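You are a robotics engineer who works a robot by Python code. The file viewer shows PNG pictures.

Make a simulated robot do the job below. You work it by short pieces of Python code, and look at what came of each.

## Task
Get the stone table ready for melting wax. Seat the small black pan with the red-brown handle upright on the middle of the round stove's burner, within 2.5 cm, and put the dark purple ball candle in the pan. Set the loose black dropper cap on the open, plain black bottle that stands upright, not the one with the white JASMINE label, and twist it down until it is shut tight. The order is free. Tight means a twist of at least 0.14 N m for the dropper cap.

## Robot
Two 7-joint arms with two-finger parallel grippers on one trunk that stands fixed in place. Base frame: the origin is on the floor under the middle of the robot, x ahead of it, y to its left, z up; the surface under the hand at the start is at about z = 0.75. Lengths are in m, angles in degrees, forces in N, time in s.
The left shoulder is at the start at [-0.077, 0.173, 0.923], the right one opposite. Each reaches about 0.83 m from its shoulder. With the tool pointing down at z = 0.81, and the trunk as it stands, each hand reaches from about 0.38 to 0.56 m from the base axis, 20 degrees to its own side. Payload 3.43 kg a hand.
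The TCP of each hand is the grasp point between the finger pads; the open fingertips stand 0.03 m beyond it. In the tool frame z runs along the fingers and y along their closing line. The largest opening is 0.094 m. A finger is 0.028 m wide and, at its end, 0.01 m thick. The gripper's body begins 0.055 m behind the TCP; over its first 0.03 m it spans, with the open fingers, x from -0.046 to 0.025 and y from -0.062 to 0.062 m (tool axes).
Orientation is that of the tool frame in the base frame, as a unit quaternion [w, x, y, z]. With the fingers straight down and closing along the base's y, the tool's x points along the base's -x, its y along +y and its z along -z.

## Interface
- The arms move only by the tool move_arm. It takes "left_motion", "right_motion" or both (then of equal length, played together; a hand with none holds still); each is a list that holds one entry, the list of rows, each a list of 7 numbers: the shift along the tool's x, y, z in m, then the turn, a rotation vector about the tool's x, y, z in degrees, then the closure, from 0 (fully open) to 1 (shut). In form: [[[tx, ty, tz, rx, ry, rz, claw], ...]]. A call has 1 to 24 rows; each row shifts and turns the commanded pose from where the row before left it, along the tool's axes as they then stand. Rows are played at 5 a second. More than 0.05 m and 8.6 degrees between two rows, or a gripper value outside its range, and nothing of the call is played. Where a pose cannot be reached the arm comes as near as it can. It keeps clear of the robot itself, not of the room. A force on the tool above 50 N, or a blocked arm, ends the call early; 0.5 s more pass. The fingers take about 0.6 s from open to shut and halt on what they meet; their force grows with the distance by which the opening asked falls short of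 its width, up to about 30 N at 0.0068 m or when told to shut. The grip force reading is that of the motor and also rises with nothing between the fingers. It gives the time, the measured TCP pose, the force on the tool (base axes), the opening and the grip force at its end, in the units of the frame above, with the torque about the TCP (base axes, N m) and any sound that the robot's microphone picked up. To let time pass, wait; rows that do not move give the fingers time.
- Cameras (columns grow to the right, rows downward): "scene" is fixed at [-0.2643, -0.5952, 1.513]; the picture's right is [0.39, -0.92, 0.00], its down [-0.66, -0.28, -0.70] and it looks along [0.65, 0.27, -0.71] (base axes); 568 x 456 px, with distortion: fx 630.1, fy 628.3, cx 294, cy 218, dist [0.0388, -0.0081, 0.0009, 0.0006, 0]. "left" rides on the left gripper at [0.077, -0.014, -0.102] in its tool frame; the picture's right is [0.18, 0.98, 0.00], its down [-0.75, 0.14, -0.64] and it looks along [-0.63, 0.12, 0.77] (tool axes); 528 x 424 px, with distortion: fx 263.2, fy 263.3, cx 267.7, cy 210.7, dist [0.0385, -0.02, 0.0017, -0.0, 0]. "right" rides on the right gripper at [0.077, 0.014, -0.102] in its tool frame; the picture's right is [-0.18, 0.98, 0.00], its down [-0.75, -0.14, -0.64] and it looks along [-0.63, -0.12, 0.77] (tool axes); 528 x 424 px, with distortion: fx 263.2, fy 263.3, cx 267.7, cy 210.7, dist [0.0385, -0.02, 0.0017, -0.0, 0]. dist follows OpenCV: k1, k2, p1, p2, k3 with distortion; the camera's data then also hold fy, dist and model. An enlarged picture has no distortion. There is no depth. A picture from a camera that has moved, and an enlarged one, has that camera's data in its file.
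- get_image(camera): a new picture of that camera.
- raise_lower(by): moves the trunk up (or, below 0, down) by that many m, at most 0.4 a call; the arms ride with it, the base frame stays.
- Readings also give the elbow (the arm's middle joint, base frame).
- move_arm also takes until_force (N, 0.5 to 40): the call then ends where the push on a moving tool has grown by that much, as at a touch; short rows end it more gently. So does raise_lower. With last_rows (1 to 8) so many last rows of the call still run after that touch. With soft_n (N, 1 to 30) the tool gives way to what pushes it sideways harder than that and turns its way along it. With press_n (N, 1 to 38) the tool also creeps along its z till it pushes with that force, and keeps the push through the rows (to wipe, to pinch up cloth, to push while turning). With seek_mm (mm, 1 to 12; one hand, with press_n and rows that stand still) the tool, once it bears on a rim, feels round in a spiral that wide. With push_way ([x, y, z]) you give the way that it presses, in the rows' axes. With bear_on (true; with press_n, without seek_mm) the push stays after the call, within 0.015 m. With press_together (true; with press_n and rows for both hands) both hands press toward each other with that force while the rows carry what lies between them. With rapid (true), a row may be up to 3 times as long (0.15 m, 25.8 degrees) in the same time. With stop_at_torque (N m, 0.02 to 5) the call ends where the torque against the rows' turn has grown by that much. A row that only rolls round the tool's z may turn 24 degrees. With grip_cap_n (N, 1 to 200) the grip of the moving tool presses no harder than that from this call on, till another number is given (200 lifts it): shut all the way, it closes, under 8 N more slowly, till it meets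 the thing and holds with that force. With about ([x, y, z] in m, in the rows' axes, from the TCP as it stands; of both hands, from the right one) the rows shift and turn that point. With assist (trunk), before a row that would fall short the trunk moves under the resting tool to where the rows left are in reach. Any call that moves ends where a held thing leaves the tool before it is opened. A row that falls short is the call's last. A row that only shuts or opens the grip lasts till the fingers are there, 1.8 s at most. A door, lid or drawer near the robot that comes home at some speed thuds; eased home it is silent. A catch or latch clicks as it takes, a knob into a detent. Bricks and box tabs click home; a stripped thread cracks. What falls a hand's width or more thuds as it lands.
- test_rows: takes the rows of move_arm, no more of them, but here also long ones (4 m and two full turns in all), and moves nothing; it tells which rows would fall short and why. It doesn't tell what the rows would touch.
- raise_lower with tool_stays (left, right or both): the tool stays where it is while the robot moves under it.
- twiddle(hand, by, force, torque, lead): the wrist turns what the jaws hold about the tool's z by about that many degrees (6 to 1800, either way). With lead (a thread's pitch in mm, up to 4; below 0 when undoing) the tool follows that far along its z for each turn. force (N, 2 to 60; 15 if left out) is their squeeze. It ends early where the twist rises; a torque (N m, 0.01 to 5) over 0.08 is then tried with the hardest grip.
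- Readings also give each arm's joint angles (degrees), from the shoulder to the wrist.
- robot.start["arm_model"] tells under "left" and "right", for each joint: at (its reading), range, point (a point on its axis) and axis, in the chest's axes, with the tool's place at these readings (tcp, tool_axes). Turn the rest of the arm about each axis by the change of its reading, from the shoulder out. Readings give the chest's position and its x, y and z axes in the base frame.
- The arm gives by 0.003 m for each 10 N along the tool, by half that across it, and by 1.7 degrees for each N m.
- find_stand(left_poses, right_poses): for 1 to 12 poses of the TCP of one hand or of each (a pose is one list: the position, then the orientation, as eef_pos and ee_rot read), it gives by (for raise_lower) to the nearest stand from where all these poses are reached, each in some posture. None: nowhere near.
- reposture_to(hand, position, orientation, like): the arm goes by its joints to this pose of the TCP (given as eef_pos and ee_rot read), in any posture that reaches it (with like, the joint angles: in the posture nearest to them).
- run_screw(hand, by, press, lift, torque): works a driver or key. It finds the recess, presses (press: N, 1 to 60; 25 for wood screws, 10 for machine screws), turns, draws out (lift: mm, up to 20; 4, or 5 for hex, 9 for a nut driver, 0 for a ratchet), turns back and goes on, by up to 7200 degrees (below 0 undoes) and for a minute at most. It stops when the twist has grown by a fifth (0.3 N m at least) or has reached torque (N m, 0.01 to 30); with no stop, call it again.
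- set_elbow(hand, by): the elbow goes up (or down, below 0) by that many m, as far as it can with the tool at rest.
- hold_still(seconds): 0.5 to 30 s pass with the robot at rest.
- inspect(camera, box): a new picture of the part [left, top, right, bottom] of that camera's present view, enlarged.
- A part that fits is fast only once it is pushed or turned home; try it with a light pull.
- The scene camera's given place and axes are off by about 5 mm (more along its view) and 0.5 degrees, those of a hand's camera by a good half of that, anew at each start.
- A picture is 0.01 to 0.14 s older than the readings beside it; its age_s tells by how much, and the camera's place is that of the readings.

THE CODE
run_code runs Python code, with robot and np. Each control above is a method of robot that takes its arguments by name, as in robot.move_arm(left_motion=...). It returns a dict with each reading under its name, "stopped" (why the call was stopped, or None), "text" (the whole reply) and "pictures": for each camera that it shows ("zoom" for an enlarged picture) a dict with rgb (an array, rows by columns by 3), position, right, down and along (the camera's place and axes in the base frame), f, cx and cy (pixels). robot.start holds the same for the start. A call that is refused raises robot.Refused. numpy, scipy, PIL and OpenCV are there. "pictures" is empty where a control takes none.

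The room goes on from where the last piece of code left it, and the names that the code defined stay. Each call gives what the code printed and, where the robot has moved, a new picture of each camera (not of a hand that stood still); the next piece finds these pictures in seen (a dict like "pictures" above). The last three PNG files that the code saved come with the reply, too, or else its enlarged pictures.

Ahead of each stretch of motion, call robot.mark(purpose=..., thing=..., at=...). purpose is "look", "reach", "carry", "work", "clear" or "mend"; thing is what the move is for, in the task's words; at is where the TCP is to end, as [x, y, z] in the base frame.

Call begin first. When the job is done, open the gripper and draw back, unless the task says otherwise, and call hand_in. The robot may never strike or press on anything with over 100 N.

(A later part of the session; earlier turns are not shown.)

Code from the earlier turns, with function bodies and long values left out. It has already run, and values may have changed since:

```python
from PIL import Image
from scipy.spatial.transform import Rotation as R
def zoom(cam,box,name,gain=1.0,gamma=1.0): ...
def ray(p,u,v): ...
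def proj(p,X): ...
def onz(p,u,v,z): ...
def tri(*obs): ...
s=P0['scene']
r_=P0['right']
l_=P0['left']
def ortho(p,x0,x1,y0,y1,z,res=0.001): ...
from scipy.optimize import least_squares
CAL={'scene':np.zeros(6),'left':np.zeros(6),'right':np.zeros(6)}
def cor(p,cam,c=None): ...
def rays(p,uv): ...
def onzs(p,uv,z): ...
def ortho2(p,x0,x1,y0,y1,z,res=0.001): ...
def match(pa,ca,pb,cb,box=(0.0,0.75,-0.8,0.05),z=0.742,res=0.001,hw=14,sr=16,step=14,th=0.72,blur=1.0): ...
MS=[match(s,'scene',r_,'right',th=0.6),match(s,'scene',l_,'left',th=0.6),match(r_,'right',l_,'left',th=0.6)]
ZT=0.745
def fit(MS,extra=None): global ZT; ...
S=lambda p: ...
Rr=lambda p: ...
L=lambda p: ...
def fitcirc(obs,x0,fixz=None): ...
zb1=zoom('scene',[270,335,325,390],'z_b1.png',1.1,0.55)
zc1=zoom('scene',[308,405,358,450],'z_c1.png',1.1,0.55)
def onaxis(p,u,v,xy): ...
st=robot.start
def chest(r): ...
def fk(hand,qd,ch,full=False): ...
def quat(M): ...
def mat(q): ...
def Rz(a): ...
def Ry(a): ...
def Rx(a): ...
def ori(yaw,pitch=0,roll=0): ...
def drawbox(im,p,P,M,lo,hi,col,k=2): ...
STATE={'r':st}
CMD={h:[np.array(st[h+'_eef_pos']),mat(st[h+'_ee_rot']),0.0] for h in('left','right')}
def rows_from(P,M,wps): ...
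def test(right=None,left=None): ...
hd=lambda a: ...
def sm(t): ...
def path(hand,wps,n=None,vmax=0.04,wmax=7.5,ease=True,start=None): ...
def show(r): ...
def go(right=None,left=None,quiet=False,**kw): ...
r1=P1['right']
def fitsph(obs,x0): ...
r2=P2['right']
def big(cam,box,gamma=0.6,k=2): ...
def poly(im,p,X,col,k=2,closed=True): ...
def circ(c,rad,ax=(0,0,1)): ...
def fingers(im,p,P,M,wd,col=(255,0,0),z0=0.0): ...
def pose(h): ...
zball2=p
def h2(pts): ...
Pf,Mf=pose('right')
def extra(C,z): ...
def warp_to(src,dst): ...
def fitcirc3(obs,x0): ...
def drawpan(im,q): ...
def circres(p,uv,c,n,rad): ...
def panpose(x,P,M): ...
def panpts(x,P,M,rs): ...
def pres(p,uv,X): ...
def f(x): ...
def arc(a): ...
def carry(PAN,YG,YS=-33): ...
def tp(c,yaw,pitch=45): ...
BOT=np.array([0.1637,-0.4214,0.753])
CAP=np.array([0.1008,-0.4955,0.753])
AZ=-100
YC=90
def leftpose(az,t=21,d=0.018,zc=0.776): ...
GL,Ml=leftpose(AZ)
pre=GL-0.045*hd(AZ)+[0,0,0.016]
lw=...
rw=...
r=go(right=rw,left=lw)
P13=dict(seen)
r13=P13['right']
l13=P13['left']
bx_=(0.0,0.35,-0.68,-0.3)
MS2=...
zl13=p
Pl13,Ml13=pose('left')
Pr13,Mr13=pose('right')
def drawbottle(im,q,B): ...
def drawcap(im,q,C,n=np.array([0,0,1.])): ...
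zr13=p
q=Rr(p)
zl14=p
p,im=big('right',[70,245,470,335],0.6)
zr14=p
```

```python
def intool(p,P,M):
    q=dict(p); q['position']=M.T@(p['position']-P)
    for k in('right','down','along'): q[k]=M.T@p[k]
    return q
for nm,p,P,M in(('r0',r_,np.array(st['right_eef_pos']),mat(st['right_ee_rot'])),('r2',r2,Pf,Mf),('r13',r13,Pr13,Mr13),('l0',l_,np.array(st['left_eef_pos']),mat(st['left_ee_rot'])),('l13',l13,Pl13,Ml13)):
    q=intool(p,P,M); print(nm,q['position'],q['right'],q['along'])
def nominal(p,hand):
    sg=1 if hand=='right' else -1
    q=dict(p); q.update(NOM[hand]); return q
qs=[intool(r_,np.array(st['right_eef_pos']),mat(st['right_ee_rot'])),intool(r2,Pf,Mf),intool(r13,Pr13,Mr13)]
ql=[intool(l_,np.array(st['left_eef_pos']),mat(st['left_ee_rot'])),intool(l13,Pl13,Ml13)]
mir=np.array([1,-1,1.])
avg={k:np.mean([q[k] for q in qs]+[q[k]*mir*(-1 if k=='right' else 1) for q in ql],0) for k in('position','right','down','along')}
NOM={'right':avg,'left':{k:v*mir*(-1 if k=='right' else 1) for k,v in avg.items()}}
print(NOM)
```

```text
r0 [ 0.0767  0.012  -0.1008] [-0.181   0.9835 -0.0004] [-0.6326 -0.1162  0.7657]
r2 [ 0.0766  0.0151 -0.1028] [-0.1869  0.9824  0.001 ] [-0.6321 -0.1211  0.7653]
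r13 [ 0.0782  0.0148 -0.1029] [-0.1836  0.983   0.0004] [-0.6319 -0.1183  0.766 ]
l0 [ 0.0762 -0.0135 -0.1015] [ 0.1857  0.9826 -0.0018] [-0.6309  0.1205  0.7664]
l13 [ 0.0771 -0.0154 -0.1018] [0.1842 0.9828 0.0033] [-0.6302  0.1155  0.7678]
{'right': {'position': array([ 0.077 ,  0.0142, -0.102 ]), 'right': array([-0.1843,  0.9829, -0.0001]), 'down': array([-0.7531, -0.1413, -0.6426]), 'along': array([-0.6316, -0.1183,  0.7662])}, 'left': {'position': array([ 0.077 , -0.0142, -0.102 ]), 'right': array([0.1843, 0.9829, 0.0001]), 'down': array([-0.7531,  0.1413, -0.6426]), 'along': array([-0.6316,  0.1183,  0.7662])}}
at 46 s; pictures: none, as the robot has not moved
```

```python
def hand_from_cam(p,hand):
    N=NOM[hand]; Ct=np.stack([N['right'],N['down'],N['along']],1); Cw=np.stack([p['right'],p['down'],p['along']],1)
    U,_,Vt=np.linalg.svd(Cw@Ct.T); M=U@Vt
    return p['position']-M@N['position'],M
VIEWS={}
def addview(name,p,hand,P=None,M=None):
    Pc,Mc=hand_from_cam(p,hand)
    if P is not None:
        Pc=(Pc+P)/2; Mc=R.from_matrix([Mc,M]).mean().as_matrix()
    VIEWS[name]=dict(p=p,hand=hand,P=Pc,M=Mc,d=np.zeros(6))
addview('r0',r_,'right',np.array(st['right_eef_pos']),mat(st['right_ee_rot'])); addview('l0',l_,'left',np.array(st['left_eef_pos']),mat(st['left_ee_rot']))
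addview('r1',r1,'right',np.array([0.4046,-0.2336,0.8576]),mat([0.002,0.38,0.925,0.0])); addview('r2',r2,'right',Pf,Mf)
addview('r13',r13,'right',Pr13,Mr13); addview('l13',l13,'left',Pl13,Ml13)
def toolcam(p,hand,c=None): return cor(nominal(p,hand),hand,c)
def inworld(q,P,M):
    o=dict(q); o['position']=P+M@q['position']
    for k in('right','down','along'): o[k]=M@q[k]
    return o
def vpose(name,d=None):
    v=VIEWS[name]; d=v['d'] if d is None else d
    return v['P']+d[:3],R.from_rotvec(d[3:]).as_matrix()@v['M']
def vname(p):
    for k,v in VIEWS.items():
        if v['p'] is p: return k
    return 'scene'
SCR={'left':(zl14,h2([(66,444),(298,469),(799,523),(982,543)])),'right':(zr14,h2([(114,513),(276,497),(714,449),(915,428)]))}
TIP=[('left',zl13,0.0521,h2([(200,554),(722,646)])),('right',zr13,0.0397,h2([(188,520),(736,427)])),('right',zball2,0.0629,h2([(195,398),(776,299)]))]
ALL=MS+MS2
def bundle(ALL):
    global ZT,FE_
    names=list(VIEWS)
    sig=np.r_[[0.004,0.004,0.007],[np.radians(0.45)]*3,([0.002,0.002,0.0035]+[np.radians(0.28)]*3)*2]
    sv=np.tile(np.r_[[0.0008]*3,[np.radians(0.12)]*3],len(names))
    sub=[]
    for pa,ca,pb,cb,m in ALL:
        def cn(p,uv):
            q=dict(p); q.update(position=np.zeros(3),right=np.array([1.,0,0]),down=np.array([0,1.,0]),along=np.array([0,0,1.])); return rays(q,uv)[1]
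        sub.append((vname(pa),cn(pa,m[:,:2]),vname(pb),cn(pb,m[:,2:])))
    def f(x):
        C={'scene':x[:6],'left':x[6:12],'right':x[12:18]}; z=x[18]; fe=x[19:26]; dv=x[26:].reshape(-1,6)
        cams={'scene':cor(s,'scene',C['scene'])}
        for i,k in enumerate(names): h=VIEWS[k]['hand']; cams[k]=inworld(toolcam(VIEWS[k]['p'],h,C[h]),*vpose(k,dv[i]))
        rr=[x[:18]/sig,[(z-0.752)/0.01],x[26:]/sv,[(fe[0]-0.024)/0.002,(fe[4]-0.0115)/0.002,(fe[6]-0.029)/0.001,(fe[5]-0.002)/0.001]]
        def hit(k,dc):
            q=cams[k]; d=dc@np.stack([q['right'],q['down'],q['along']]); o=q['position']; return (o+d*((z-o[2])/d[:,2])[:,None])[:,:2]
        for a,da,b,db in sub:
            d=(hit(a,da)-hit(b,db))/0.0004; n=np.linalg.norm(d,axis=1,keepdims=True)+1e-9
            rr.append((d/n*np.sqrt(np.log1p(n**2))).ravel()*min(1,np.sqrt(100/len(d))))
        for h,(p,uv) in SCR.items():
            X=np.array([[fe[0],y,fe[1]] for y in(-fe[2],-fe[3],fe[3],fe[2])])
            rr.append((proj(toolcam(p,h,C[h]),X)-uv).ravel()/0.6)
        for h,p,wd,uv in TIP:
            X=np.array([[fe[4],sg*(wd/2+fe[5]),fe[6]] for sg in(-1,1)])
            rr.append((proj(toolcam(p,h,C[h]),X)-uv).ravel()/(0.0003/0.146*p['f']))
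        return np.concatenate(rr)
    x0=np.r_[CAL['scene'],CAL['left'],CAL['right'],ZT,[0.024,-0.06,0.042,0.024,0.0115,0.002,0.029],np.concatenate([VIEWS[k]['d'] for k in names])]
    o=least_squares(f,x0,x_scale=np.r_[sig,0.005,[0.002]*7,sv]); x=o.x
    CAL['scene'],CAL['left'],CAL['right']=x[:6],x[6:12],x[12:18]; ZT=x[18]; FE_=x[19:26]
    for i,k in enumerate(names): VIEWS[k]['d']=x[26+6*i:32+6*i]; print(k,VIEWS[k]['d'][:3]*1000,np.degrees(VIEWS[k]['d'][3:]))
    sd=np.sqrt(np.diag(np.linalg.inv(o.jac.T@o.jac)))
    for i,k in enumerate(('scene','left','right')): print(k,CAL[k][:3]*1000,np.degrees(CAL[k][3:]),'sd',sd[6*i:6*i+3]*1000)
    print('ZT',ZT,sd[18],'fe',FE_,'tail',o.fun[-28:])
bundle(ALL)
def V(name,p): return inworld(toolcam(p,VIEWS[name]['hand']),*vpose(name))
print('bulb',tri((S(zc1),297,159),(V('r13',zr13),*h2([(520,504)])[0]),(V('l13',zl13),*h2([(812,201)])[0])))
print('neck',tri((S(zb1),289,113),(V('l13',zl13),*h2([(521,350)])[0])))
cb=fitcirc([(S(zc1),[(285,374),(196,295),(375,310),(220,345),(345,355),(250,367),(315,369)]),(V('l13',zl13),h2([(680,370),(700,398),(750,417),(790,406)])),(V('r13',zr13),h2([(515,232),(440,260),(590,260),(402,310),(628,320)]))],[0.1,-0.495,0.753,0.0114]);print('cap base',cb)
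bb=fitcirc([(S(zb1),[(289,386),(230,365),(347,365),(208,335),(368,335),(260,381),(318,381)]),(V('l13',zl13),h2([(340,710),(370,752),(435,772),(500,752)]))],[0.164,-0.421,0.753,0.014]);print('bottle base',bb)
print(vpose('r13')[0],vpose('l13')[0],CMD['right'][0],CMD['left'][0])
```

```text
r0 [0.0741 0.9209 0.0645] [-0.0096  0.076   0.0485]
l0 [-0.5831 -0.4055 -0.1386] [-0.0113  0.0698 -0.0257]
r1 [-0.0388 -0.1922 -0.9803] [-0.0136  0.0244 -0.0242]
r2 [ 0.3437 -0.4608  0.1266] [-0.1245 -0.0271 -0.0228]
r13 [0.4334 0.0143 0.4366] [-0.0436  0.0651  0.0038]
l13 [-0.0722  0.0331  0.6062] [ 0.0272  0.0177 -0.0011]
scene [-3.6106  3.7318 -0.8329] [0.5925 0.2217 0.0276] sd [0.9393 0.7487 1.4879]
left [ 0.9342 -0.9472  4.569 ] [ 0.0419 -0.0598 -0.0655] sd [0.2085 0.4787 0.7307]
right [-0.6332 -1.1032 -4.0725] [ 0.272  -0.0253 -0.1777] sd [0.2338 0.475  0.7572]
ZT 0.7495125671281108 0.0008035373043050641 fe [ 0.0233 -0.064   0.0397  0.0218  0.0131  0.0009  0.0291] tail [-0.115  -0.0802  0.2132 -0.0118  0.0611  0.0324 -0.114  -0.194  -0.1395  0.8283  0.0126 -0.4091  0.2537  0.2141 -0.2343 -0.2915 -0.2832  0.6731
  0.2706  0.3145 -1.253  -0.1391  0.001  -0.0976  1.2528 -0.7486 -0.0684  0.0184]
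bulb (array([ 0.0991, -0.4952,  0.7829]), array([0.0005, 0.0004, 0.0003]))
neck (array([ 0.162 , -0.4213,  0.8091]), array([0.0004, 0.0004]))
cap base (array([ 0.0991, -0.4954,  0.7495,  0.0111]), np.float64(0.000808229422075854))
bottle base (array([ 0.1627, -0.4214,  0.7497,  0.0138]), np.float64(0.00048621198929635345))
[ 0.1017 -0.4953  0.8319] [ 0.1749 -0.3607  0.7996] [ 0.1008 -0.4955  0.831 ] [ 0.1744 -0.3605  0.7985]
at 46 s; pictures: none, as the robot has not moved
```

```python
BOT=np.array([0.1624,-0.4214,0.7498]); CAP=np.array([0.0991,-0.4954,0.7498])
GL,Ml=leftpose(AZ,zc=0.7728); GLc=GL-np.array([0.0005,-0.0002,0.0008])
GR=CAP+[0,0,0.0332]-np.array([0.0009,0.0002,0.0007])
lw=path('left',[(GLc-0.02*hd(AZ)+[0,0,0.004],Ml,0.5),(GLc,Ml,0.52)],n=5)+[(GLc,Ml,1.0)]
rw=path('right',[(GR+[0,0,0.025],ori(YC),0.6),(GR,ori(YC),0.62)],n=5)+[(GR,ori(YC),1.0)]
print(test(right=rw,left=lw))
r=go(right=rw,left=lw,grip_cap_n=20)
def cur(name,hand):
    p=robot.get_image(camera=hand)['pictures'][hand]; addview(name,p,hand,*pose(hand)); return p
cur('l15','left'); cur('r15','right')
p,im=big('left',[180,30,385,215],0.55); zl15=p; q=V('l15',p); drawbottle(im,q,BOT); Image.fromarray(im).save('a.png')
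p,im=big('right',[205,110,345,222],0.5); zr15=p; q=V('r15',p); drawcap(im,q,CAP); Image.fromarray(im).save('b.png')
```

```text
every row is in reach
right err mm [1.  0.6 1.7] deg [-0.3242 -0.3242  0.    ]
left err mm [-0.1181 -0.9492  0.3494] deg [-0.001   0.0393  0.0298]
stopped None; time_s 48.5; 
left [0.1647, -0.4056, 0.7788] [-0.434, -0.53, 0.631, -0.364] [-0.1, -1.1, 0.3] [0.01, 0.02, -0.03] 0.0276 17.8 [-17.6, 80.4, 50.3, 91.9, 49.3, -4.8, 46.2]
right [0.0992, -0.495, 0.784] [0.0, -0.707, 0.707, -0.004] [-0.7, -0.8, -1.1] [0.01, -0.01, 0.06] 0.022 18.1 [125.2, 63.7, 113.3, 120.4, -76.2, 84.3, -89.6]
left joints allow a turn about the tool's z of: [360.0, -180.0] | right joints allow a turn about the tool's z of: [260.0, -80.0] | chest position: [-0.1058, 0.001, 0.9281]
at 49 s; pictures: scene, right, left, a.png, b.png
```

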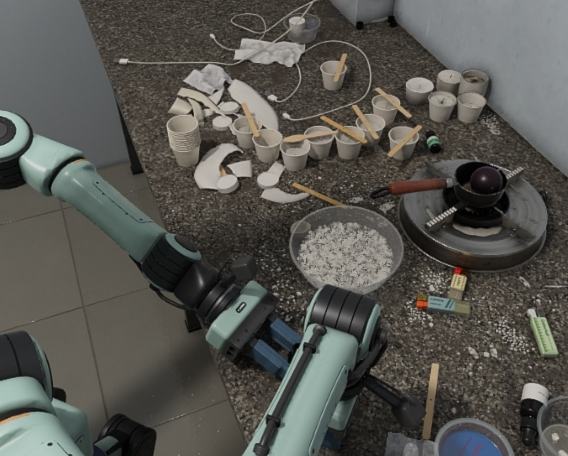

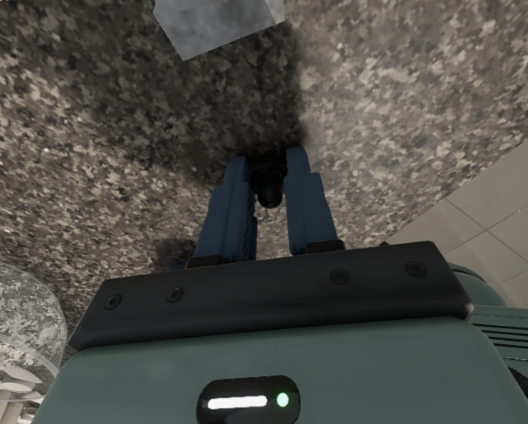

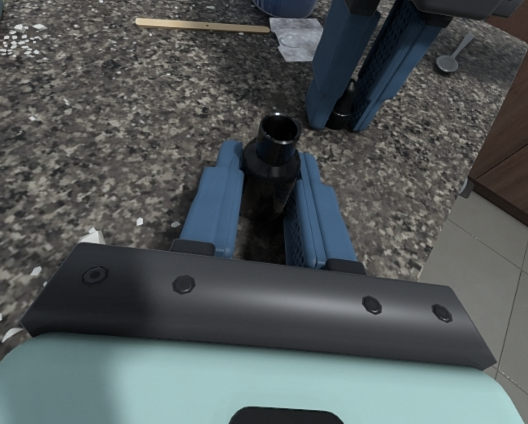

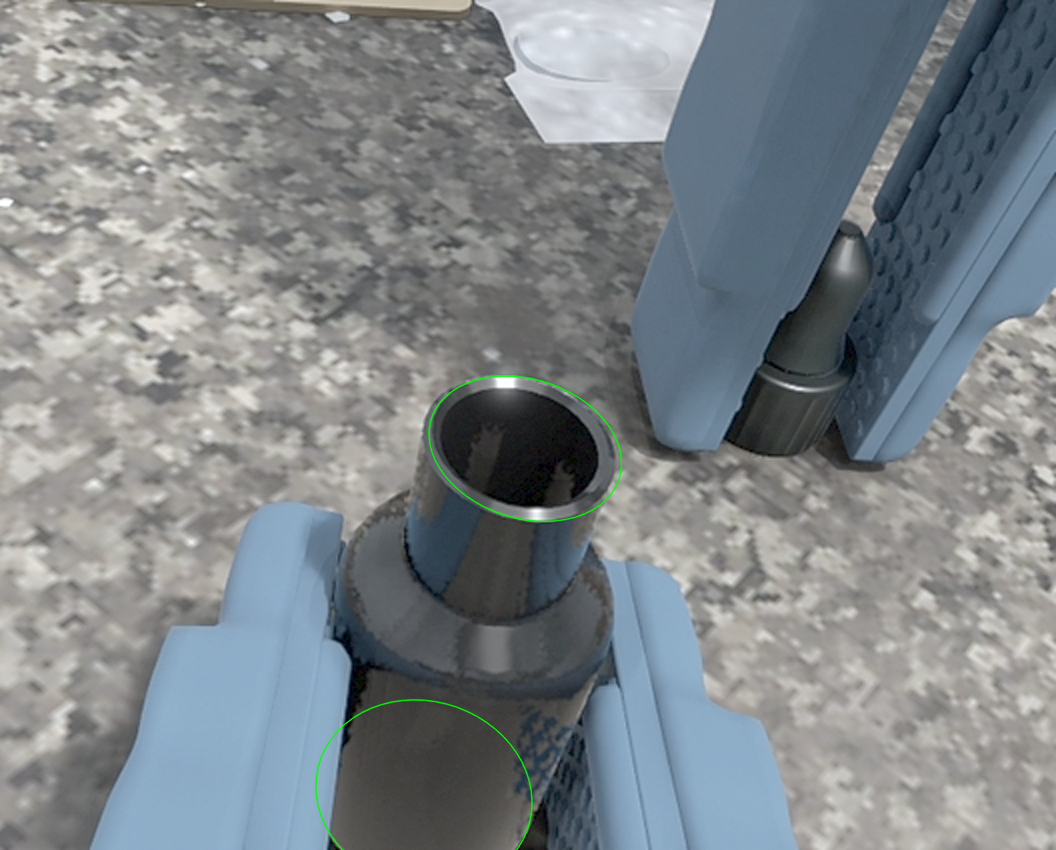

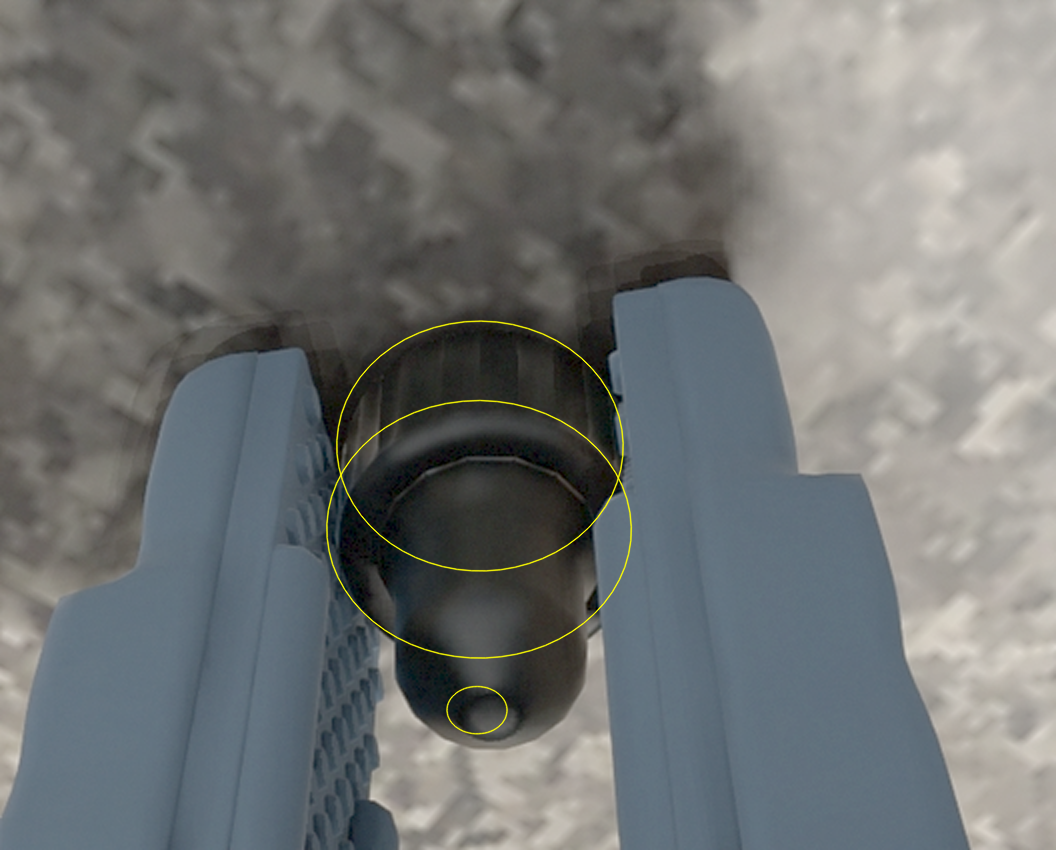

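```python
nk=fitcirc([(V('l15',zl15),h2([(426,430),(505,376),(620,462),(540,521),(590,405),(460,492),(600,502),(450,392)]))],[0.162,-0.421,0.81,0.0085],0.809); print(nk)
print(tri((V('l15',zl15),*h2([(849,230)])[0]),(V('r15',zr15),*h2([(488,714)])[0])),vpose('r15')[0],vpose('l15')[0])
NECK=np.r_[nk[0][:2],0.809]
Y0=145
hov=np.r_[NECK[:2]-[0.0008,0.0003],0.8475]
rw=path('right',[(GR+[0.002,0.002,0.06],ori(YC+14),1.0),(np.r_[0.135,-0.453,0.868],ori(YC+36),1.0),(np.r_[hov[:2]-0.003,0.866],ori(Y0-4),1.0),(hov,ori(Y0),1.0)],vmax=0.028)
for p_,m_,c_ in rw: print(p_)
print(test(right=rw+[(hov-[0,0,0.014],ori(y),1.0) for y in(Y0,60,-20,-100,-170)]))
robot.mark(purpose='carry',thing='black dropper cap',at=[float(NECK[0]),float(NECK[1]),0.835])
r=go(right=rw)
cur('l16','left'); cur('r16','right')
p,im=big('left',[200,40,370,190],0.55); zl16=p; q=V('l16',p); poly(im,q,circ(NECK,0.0085),(0,255,0))
P,M=vpose('r16'); drawcap(im,q,P+0.034*M[:,2],-M[:,2]); Image.fromarray(im).save('a.png')
p,im=big('right',[205,110,345,222],0.5); zr16=p; q=V('r16',p); poly(im,q,circ(NECK,0.0085),(0,255,0)); poly(im,q,circ(NECK-[0,0,0.0137],0.0085),(0,255,0));poly(im,q,circ(NECK-[0,0,0.0195],0.014),(0,255,0)); Image.fromarray(im).save('b.png')
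print(P)
```

```text
(array([ 0.1625, -0.4215,  0.81  ,  0.0085]), np.float64(0.0001376318860828729))
(array([ 0.0988, -0.4947,  0.7827]), array([0.0003, 0.0003])) [ 0.0983 -0.4957  0.7833] [ 0.1655 -0.4053  0.7785]
[ 0.0986 -0.4952  0.795 ]
[ 0.0995 -0.4943  0.8203]
[ 0.1037 -0.4894  0.8397]
[ 0.1124 -0.4793  0.8513]
[ 0.1232 -0.4668  0.8593]
[ 0.1339 -0.4542  0.8652]
[ 0.1447 -0.4415  0.8672]
[ 0.1545 -0.4299  0.8629]
[ 0.1603 -0.4232  0.8562]
[ 0.1617 -0.4218  0.8475]
every row is in reach
right err mm [-0.7647  0.219   0.2   ] deg [-0.1437 -0.0748 -0.0224]
stopped None; time_s 51.0; 
left [0.1648, -0.4055, 0.7788] [-0.434, -0.53, 0.63, -0.365] [-0.3, -1.0, -0.2] [-0.02, -0.01, -0.01] 0.0276 17.2 [-17.5, 80.6, 50.3, 91.9, 49.2, -4.8, 46.2]
right [0.1609, -0.4216, 0.8477] [0.001, 0.954, -0.301, 0.001] [-0.5, -0.6, 0.4] [-0.01, 0.0, -0.03] 0.022 18.0 [112.0, 58.4, 122.5, 121.4, -69.0, 93.6, -127.3]
right joints allow a turn about the tool's z of: [310.0, -50.0] | chest position: [-0.1057, 0.0003, 0.9294]
[ 0.1612 -0.4218  0.8479]
at 51 s; pictures: scene, right, a.png, b.png
```

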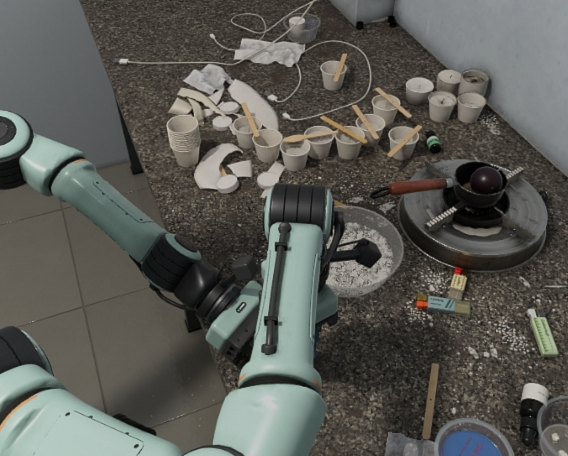

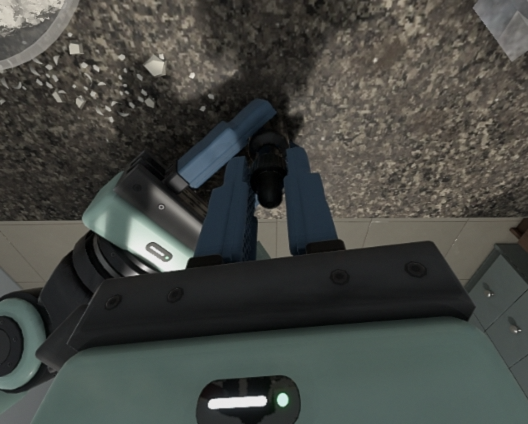

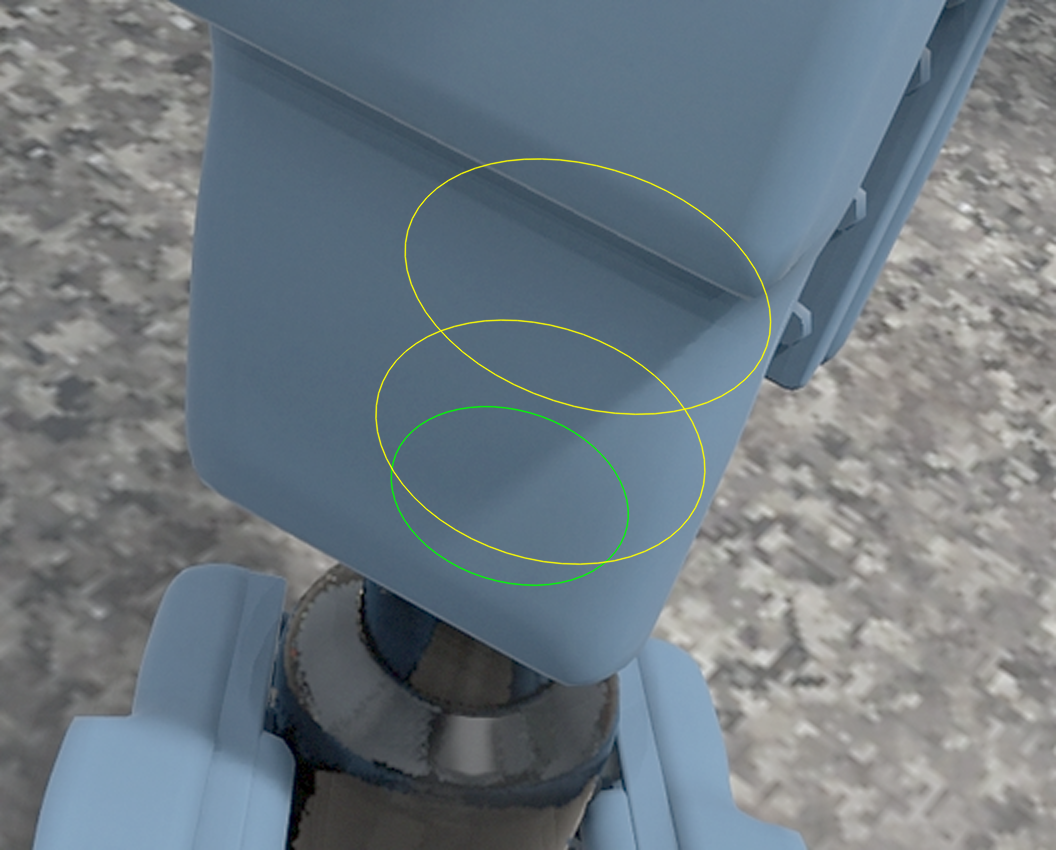

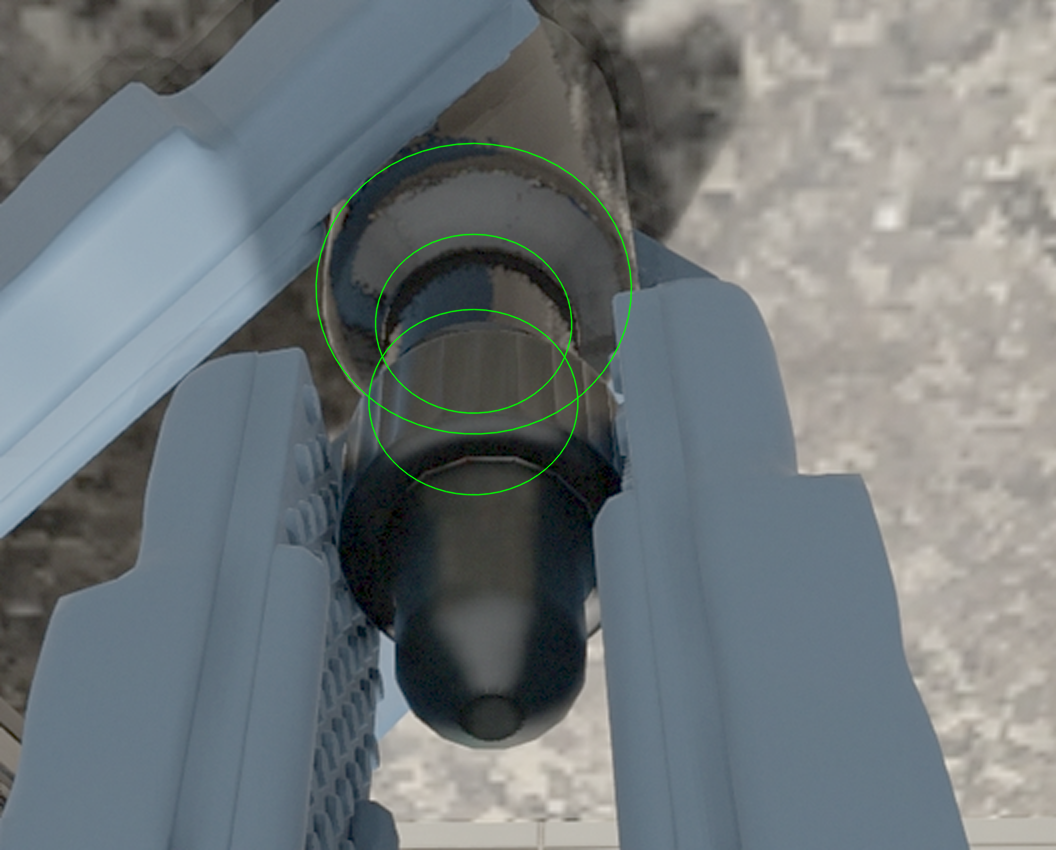

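```python
q=V('r16',zr16); ql=V('l16',zl16); P,M=vpose('r16')
nbl=fitcirc([(V('l15',zl15),h2([(406,540),(430,590),(500,620),(560,600),(585,562)]))],[0.162,-0.421,0.795,0.0085],0.7955);print('neck base L15',nbl)
for z in(0.7945,0.7955,0.7965):
    a=fitcirc([(q,h2([(384,325),(410,277),(480,248),(550,278),(578,330)]))],[0.162,-0.421,0.795,0.0085],z)
    b=fitcirc([(ql,h2([(359,600),(395,672),(480,716),(545,692)]))],[0.162,-0.421,0.795,0.0085],z)
    b2=fitcirc([(V('l15',zl15),h2([(406,540),(430,590),(500,620),(560,600),(585,562)]))],[0.162,-0.421,0.795,0.0085],z)
    print(z,a[0],b[0],b2[0])
print('cap bulb',onz(q,*h2([(491,717)])[0],P[2]-0.0006),'hand',P)
for dz in(0.033,0.034,0.035): print(fitcirc([(q,h2([(485,324),(420,340),(370,385),(550,338),(600,380)]))],[0.162,-0.421,0.81,0.0112],P[2]-dz)[0])
```

```text
neck base L15 (array([ 0.1623, -0.422 ,  0.795 ,  0.0087]), np.float64(0.0003196184294553834))
0.7945 [ 0.1608 -0.4207  0.7947  0.0085] [ 0.1624 -0.4223  1.7091  0.0087] [ 0.162  -0.4229  0.795   0.0088]
0.7955 [ 0.1611 -0.4211 -3.7755  0.0085] [ 0.1627 -0.4214 -0.1191  0.0086] [ 0.1623 -0.422   0.795   0.0087]
0.7965 [ 0.1615 -0.4214  0.7932  0.0084] [ 0.163  -0.4205 -0.1193  0.0085] [ 0.1626 -0.4211  0.795   0.0086]
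cap bulb [ 0.16   -0.4208  0.8473] hand [ 0.1612 -0.4218  0.8479]
[ 0.1615 -0.4221  0.81    0.0105]
[ 0.1611 -0.4217  0.8082  0.0105]
[ 0.1607 -0.4213  0.81    0.0106]
at 51 s; pictures: none, as the robot has not moved
```

```python
c0=np.r_[hov[:2]+[0.0011,0.0],0]
rw=[(c0+[0,0,z],ori(Y0),1.0) for z in(0.845,0.8425,0.840,0.8375,0.835,0.833,0.831)]
r=go(right=rw,until_force=3.5)
cur('l17','left'); cur('r17','right')
p,im=big('right',[205,110,345,222],0.5); zr17=p; q=V('r17',p); poly(im,q,circ(NECK-[0,0,0.0137],0.0085),(0,255,0));poly(im,q,circ(NECK-[0,0,0.0195],0.014),(0,255,0)); Image.fromarray(im).save('b.png')
```

```text
right err mm [ 0.4353 -0.081  11.9   ] deg [-0.1438 -0.0749 -0.1662]
stopped stopped in row 4 (right hand): the force on the tool changed by as much as was asked; the commanded pose now lies on the row's line, as far along as the tool got; time_s 52.4; 
left [0.1648, -0.4056, 0.7787] [-0.434, -0.53, 0.63, -0.365] [0.6, 0.1, -0.1] [-0.01, 0.04, 0.0] 0.0276 16.8 [-17.5, 80.7, 50.3, 91.9, 49.1, -4.8, 46.2]
right [0.1632, -0.4219, 0.8429] [0.001, 0.953, -0.302, 0.001] [-0.1, 0.1, 0.3] [0.0, 0.01, 0.02] 0.022 18.3 [111.6, 58.7, 121.5, 121.6, -69.8, 93.0, -127.1]
right joints allow a turn about the tool's z of: [310.0, -50.0] | chest position: [-0.1057, 0.0003, 0.9294] | stopped in row 4 (right hand): the force on the tool changed by as much as was asked; the commanded pose now lies on the row's line, as far along as the tool got
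at 52 s; pictures: scene, right, b.png
```

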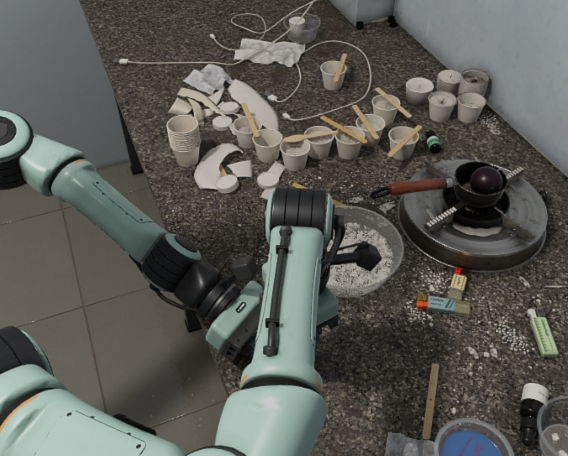

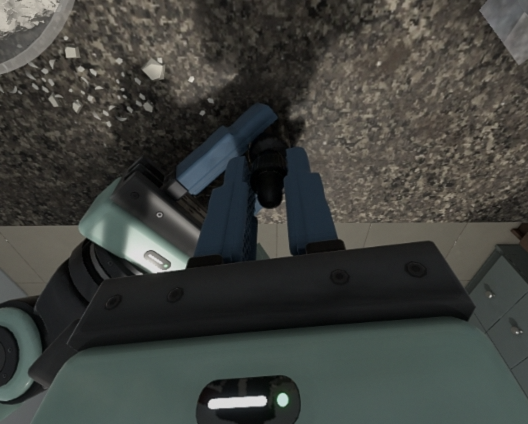

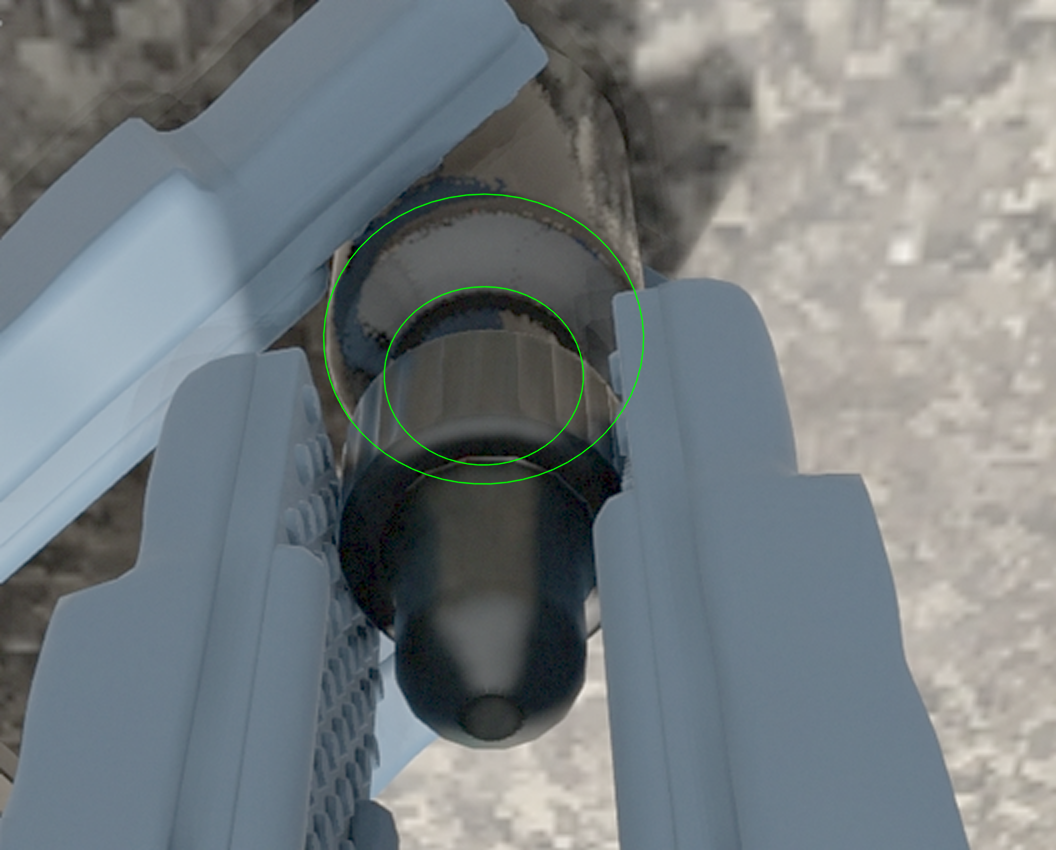

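```python
p,im=big('left',[200,50,370,200],0.5); zl17=p; ql=V('l17',p); poly(im,ql,circ(NECK-[0,0,0.0137],0.0085),(0,255,0))
P,M=vpose('r17'); print(P,pose('right')[0])
drawbox(im,ql,P,M,(-0.0131,-0.0205,0.029),(0.0131,-0.0119,0.0291),(255,0,0));drawbox(im,ql,P,M,(-0.0131,0.0119,0.029),(0.0131,0.0205,0.0291),(255,0,0))
Image.fromarray(im).save('a.png')
p,im=big('right',[240,128,300,176],0.45); zr18=p; Image.fromarray(im).save('b.png')
```

```text
[ 0.1634 -0.4227  0.8427] [ 0.1632 -0.4219  0.8429]
at 52 s; pictures: a.png, b.png
```

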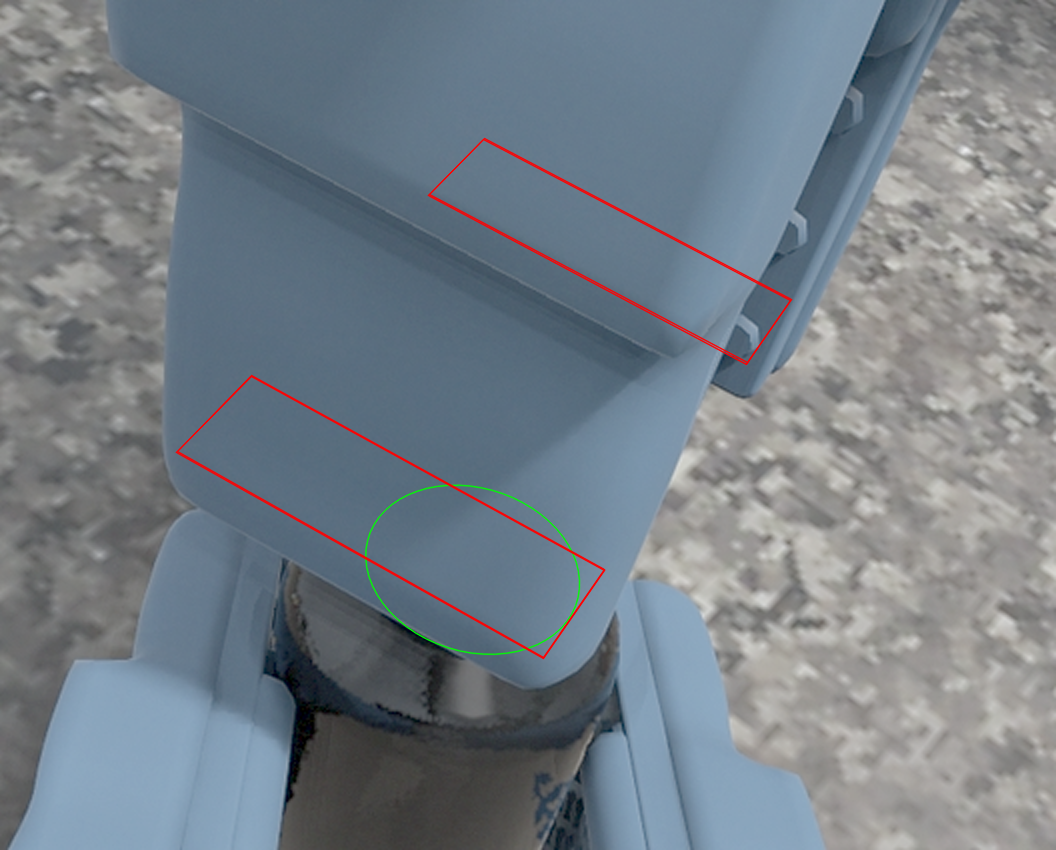

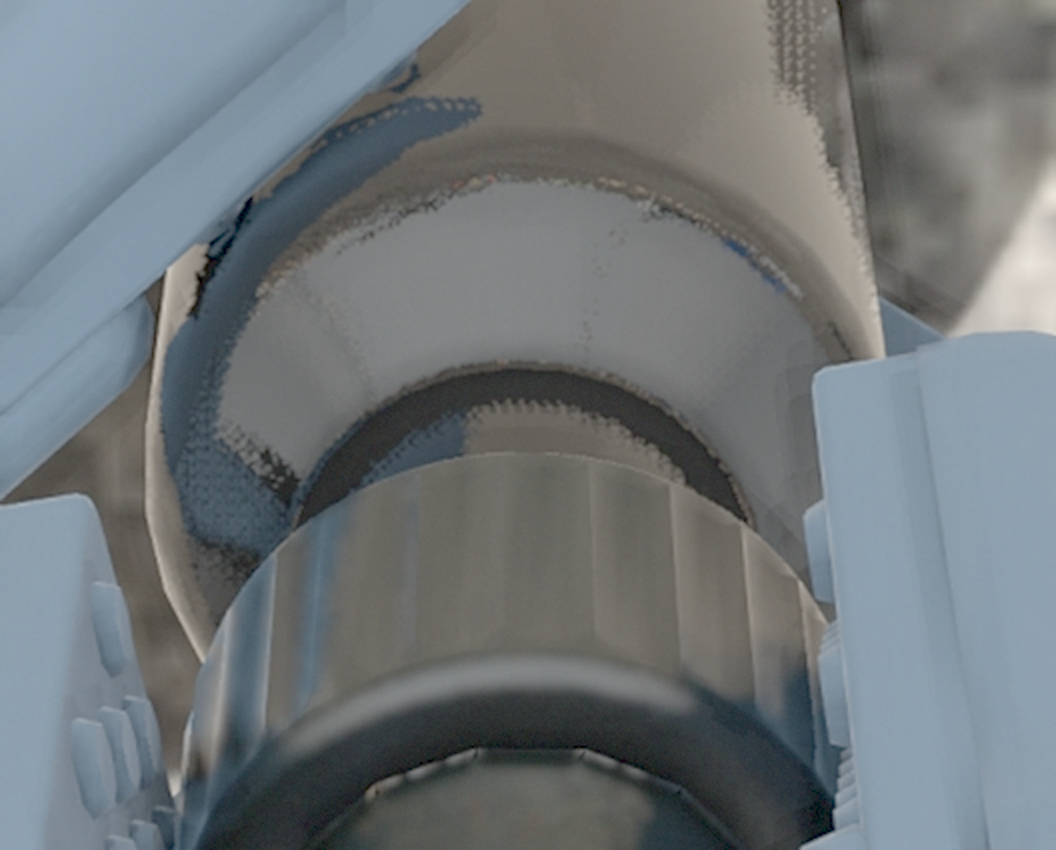

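```python
Pl,Mll=vpose('l17'); Pr,Mr=vpose('r17')
qlt=inworld(toolcam(zl17,'left'),Pl,Mll); ql15=inworld(toolcam(zl15,'left'),Pl,Mll)
up=np.array([0,0,1.])
def cres(q,uv,c,rad,n=up):
    o,d=rays(q,uv); X=o+d*(((c-o)@n)/(d@n))[:,None]; return np.linalg.norm(X-c,axis=1)-rad
def f(x):
    P=Pr+x[:3]; N=np.r_[x[3:5],0]; zt,zb,rn=x[5:8]; cx,cy,cz=x[8:11]
    qr=inworld(toolcam(zr18,'right'),P,Mr); qr17=inworld(toolcam(zr17,'right'),P,Mr)
    rr=[x[:3]/0.0012,[(rn-0.0085)/0.00005,(zt-zb-0.0134)/0.0004,(cz-0.0337)/0.0006],
      cres(ql15,h2([(426,430),(505,376),(620,462),(540,521),(590,405),(460,492),(600,502),(450,392)]),N+zt*up,rn)/0.0001,
      cres(ql15,h2([(406,540),(430,590),(500,620),(560,600),(585,562)]),N+zb*up,rn)/0.0002,
      cres(qr,h2([(297,520),(330,455),(420,388),(520,367),(630,390),(710,450),(752,518)]),N+zb*up,rn)/0.0001,
      cres(qr,h2([(203,662),(270,555),(360,487),(500,452),(600,461),(700,497),(800,585)]),P+Mr@np.array([cx,cy,cz]),0.0111,-Mr[:,2])/0.0001,
      pres(qlt,h2([(746,397)])[0],P+Mr@np.array([-0.0131,0.0119,0.0291]))/0.0003]
    return np.concatenate(rr)
o=least_squares(f,[0,0,0,0.1625,-0.4215,0.809,0.7957,0.0085,0,0,0.0337],x_scale=0.001); x=o.x
print(x, o.fun)
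P=Pr+x[:3]; capb=P+Mr@x[8:11]; N=np.r_[x[3:5],x[5]]
print('cap bottom - neck top (world)',(capb-N)*1000,'tool',Mr.T@(capb-N)*1000,'hand-neck tool',Mr.T@(P-N)*1000)
```

```text
[ 0.0002  0.0015 -0.0016  0.1628 -0.4209  0.8094  0.7964  0.0085 -0.001  -0.0001  0.0334] [ 0.1266  1.2289 -1.3549 -0.3363 -0.898  -0.477   0.9521 -1.0056 -0.413  -0.0158  1.0991 -0.1269 -1.1724 -1.0444  0.2008  0.6357  0.5446 -1.4499
  1.6371 -0.1116  0.432  -0.048  -0.252  -0.3602 -0.3841  0.9939  0.9399 -0.3946  0.2184 -0.2543 -0.618   0.1987  0.8755  1.2521 -0.4498 -0.2655]
cap bottom - neck top (world) [ 0.0801  0.1443 -1.7911] tool [-0.0245 -0.1671  1.7907] hand-neck tool [  0.9559  -0.0459 -31.6231]
at 52 s; pictures: none, as the robot has not moved
```

```python
robot.mark(purpose='work',thing='black dropper cap',at=[0.163,-0.421,0.836])
def twist(steps,press=5,stop=0.1,cap=None,about=(-0.0009,0,0)):
    rows=[[0,0,0,0,0,float(a),1.0] for a in steps]
    kw=dict(right_motion=[rows],stop_at_torque=stop)
    if press: kw['press_n']=press
    if about is not None: kw['about']=list(about)
    if cap: kw['grip_cap_n']=cap
    r=robot.move_arm(**kw); STATE['r']=r; P,M=pose('right'); CMD['right']=[P,M,1.0]
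    show(r); print('yaw',np.degrees(np.arctan2(-M[1,0],-M[0,0])),'z axis',M[:,2]); return r
r=twist([0,0,0,6,10,12,12,12,12,11],press=5,stop=0.12)
def looks(n):
    cur('l%d'%n,'left'); cur('r%d'%n,'right')
    p,im=big('left',[200,50,370,200],0.5); Image.fromarray(im).save('a.png')
    p2,im=big('right',[205,110,345,222],0.5); Image.fromarray(im).save('b.png'); return p,p2
zl19,zr19=looks(19)
```

```text
stopped None; time_s 54.9; 
left [0.1646, -0.4059, 0.7786] [-0.432, -0.53, 0.632, -0.365] [1.0, -1.0, -0.1] [0.03, -0.1, 0.01] 0.0276 17.0 [-17.7, 80.6, 50.2, 91.8, 49.1, -4.9, 46.1]
right [0.1625, -0.4209, 0.8344] [0.0, -0.572, 0.82, 0.002] [1.2, 2.1, 2.0] [0.08, 0.05, -0.01] 0.022 17.8 [118.7, 48.4, 116.6, 122.0, -63.9, 80.2, -57.2]
right joints allow a turn about the tool's z of: [240.0, -120.0] | chest position: [-0.1056, 0.0005, 0.9294]
yaw 69.79603195127186 z axis [-0.0023  0.0033 -1.    ]
at 55 s; pictures: scene, right, a.png, b.png
```

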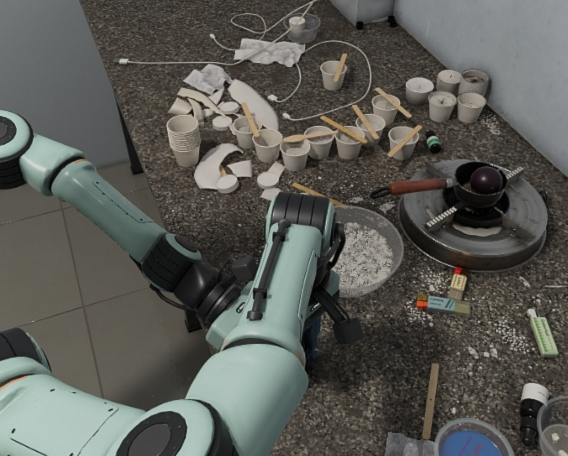

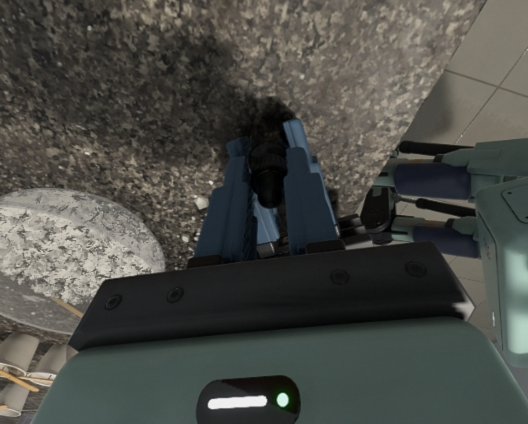

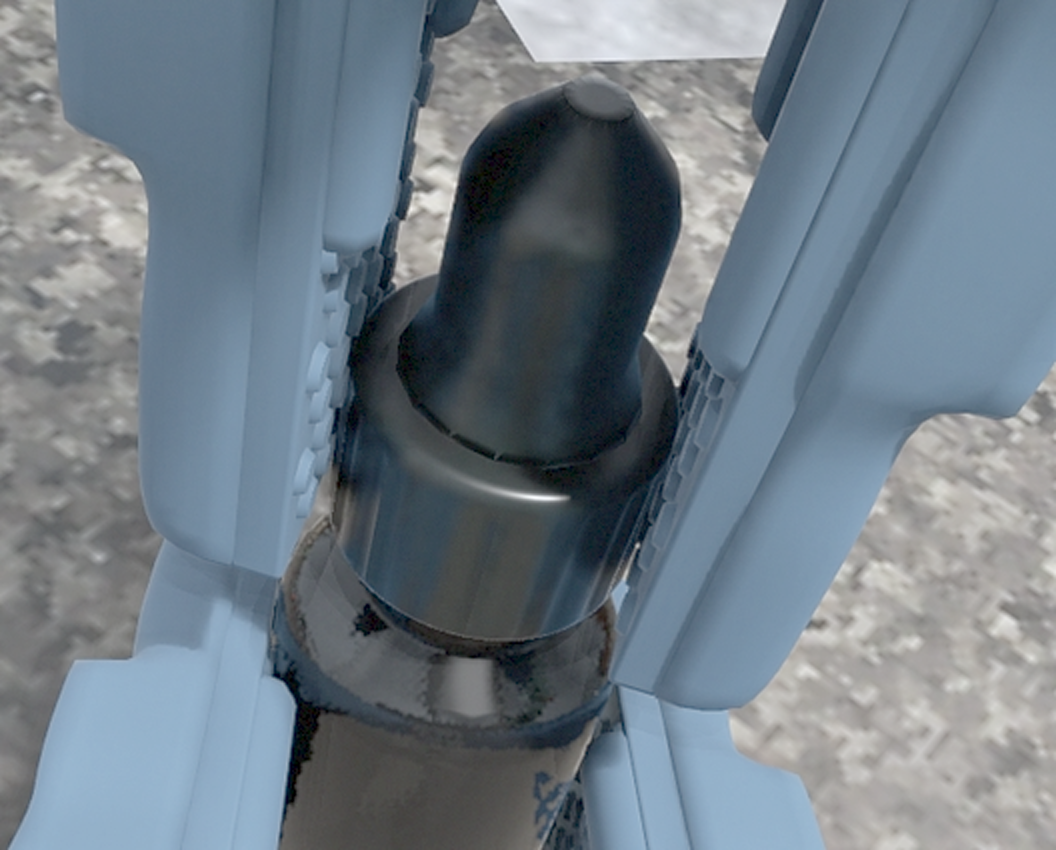

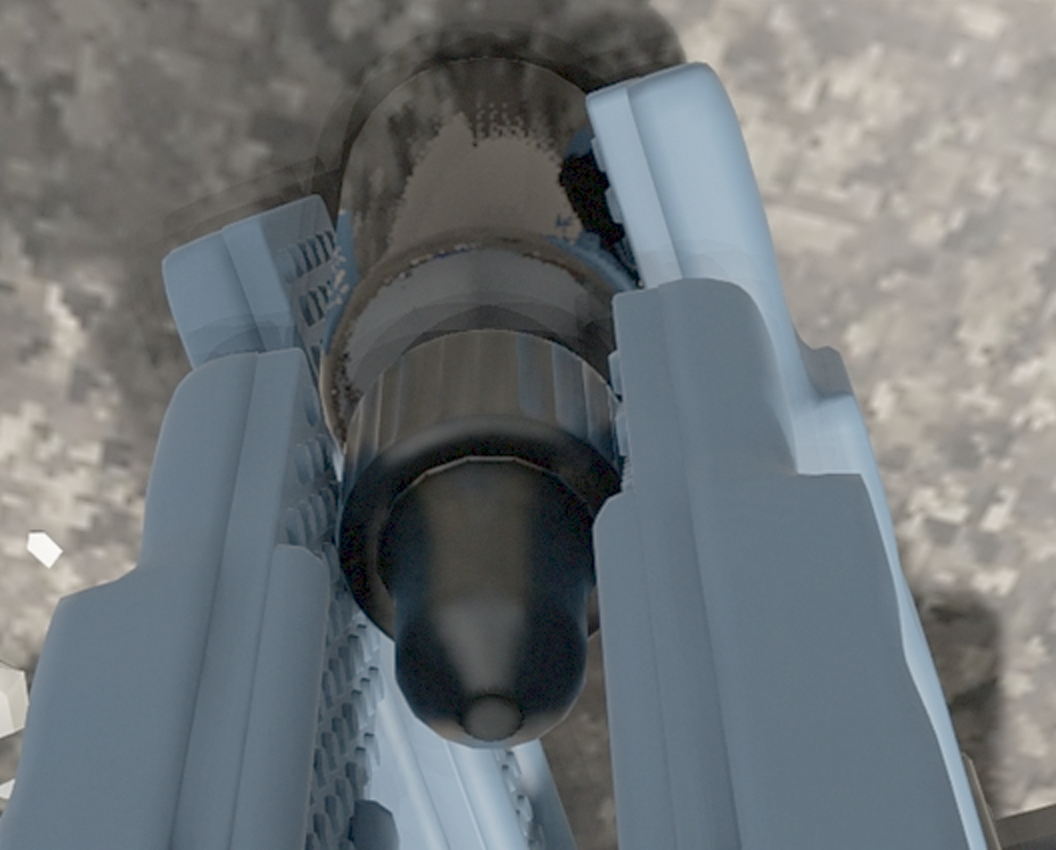

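```python
r=twist([8,13,14,14,14,14,14,14,14,11,5],press=5,stop=0.11)
zl20,zr20=looks(20)
```

```text
stopped None; time_s 57.7; 
left [0.1646, -0.4053, 0.7785] [-0.434, -0.529, 0.63, -0.366] [-1.8, 0.6, -1.1] [-0.08, -0.04, -0.03] 0.0276 17.2 [-17.3, 80.8, 50.5, 91.9, 48.9, -4.8, 46.0]
right [0.1626, -0.4206, 0.8323] [0.001, 0.54, 0.842, 0.0] [1.0, -2.0, 3.3] [0.05, 0.05, 0.04] 0.022 17.8 [130.7, 32.1, 114.3, 122.4, -51.6, 63.5, 67.5]
right joints allow a turn about the tool's z of: [100.0, -260.0] | chest position: [-0.1058, 0.0004, 0.9294]
yaw -65.34660698716922 z axis [ 0.0017 -0.0011 -1.    ]
at 58 s; pictures: scene, right, a.png, b.png
```

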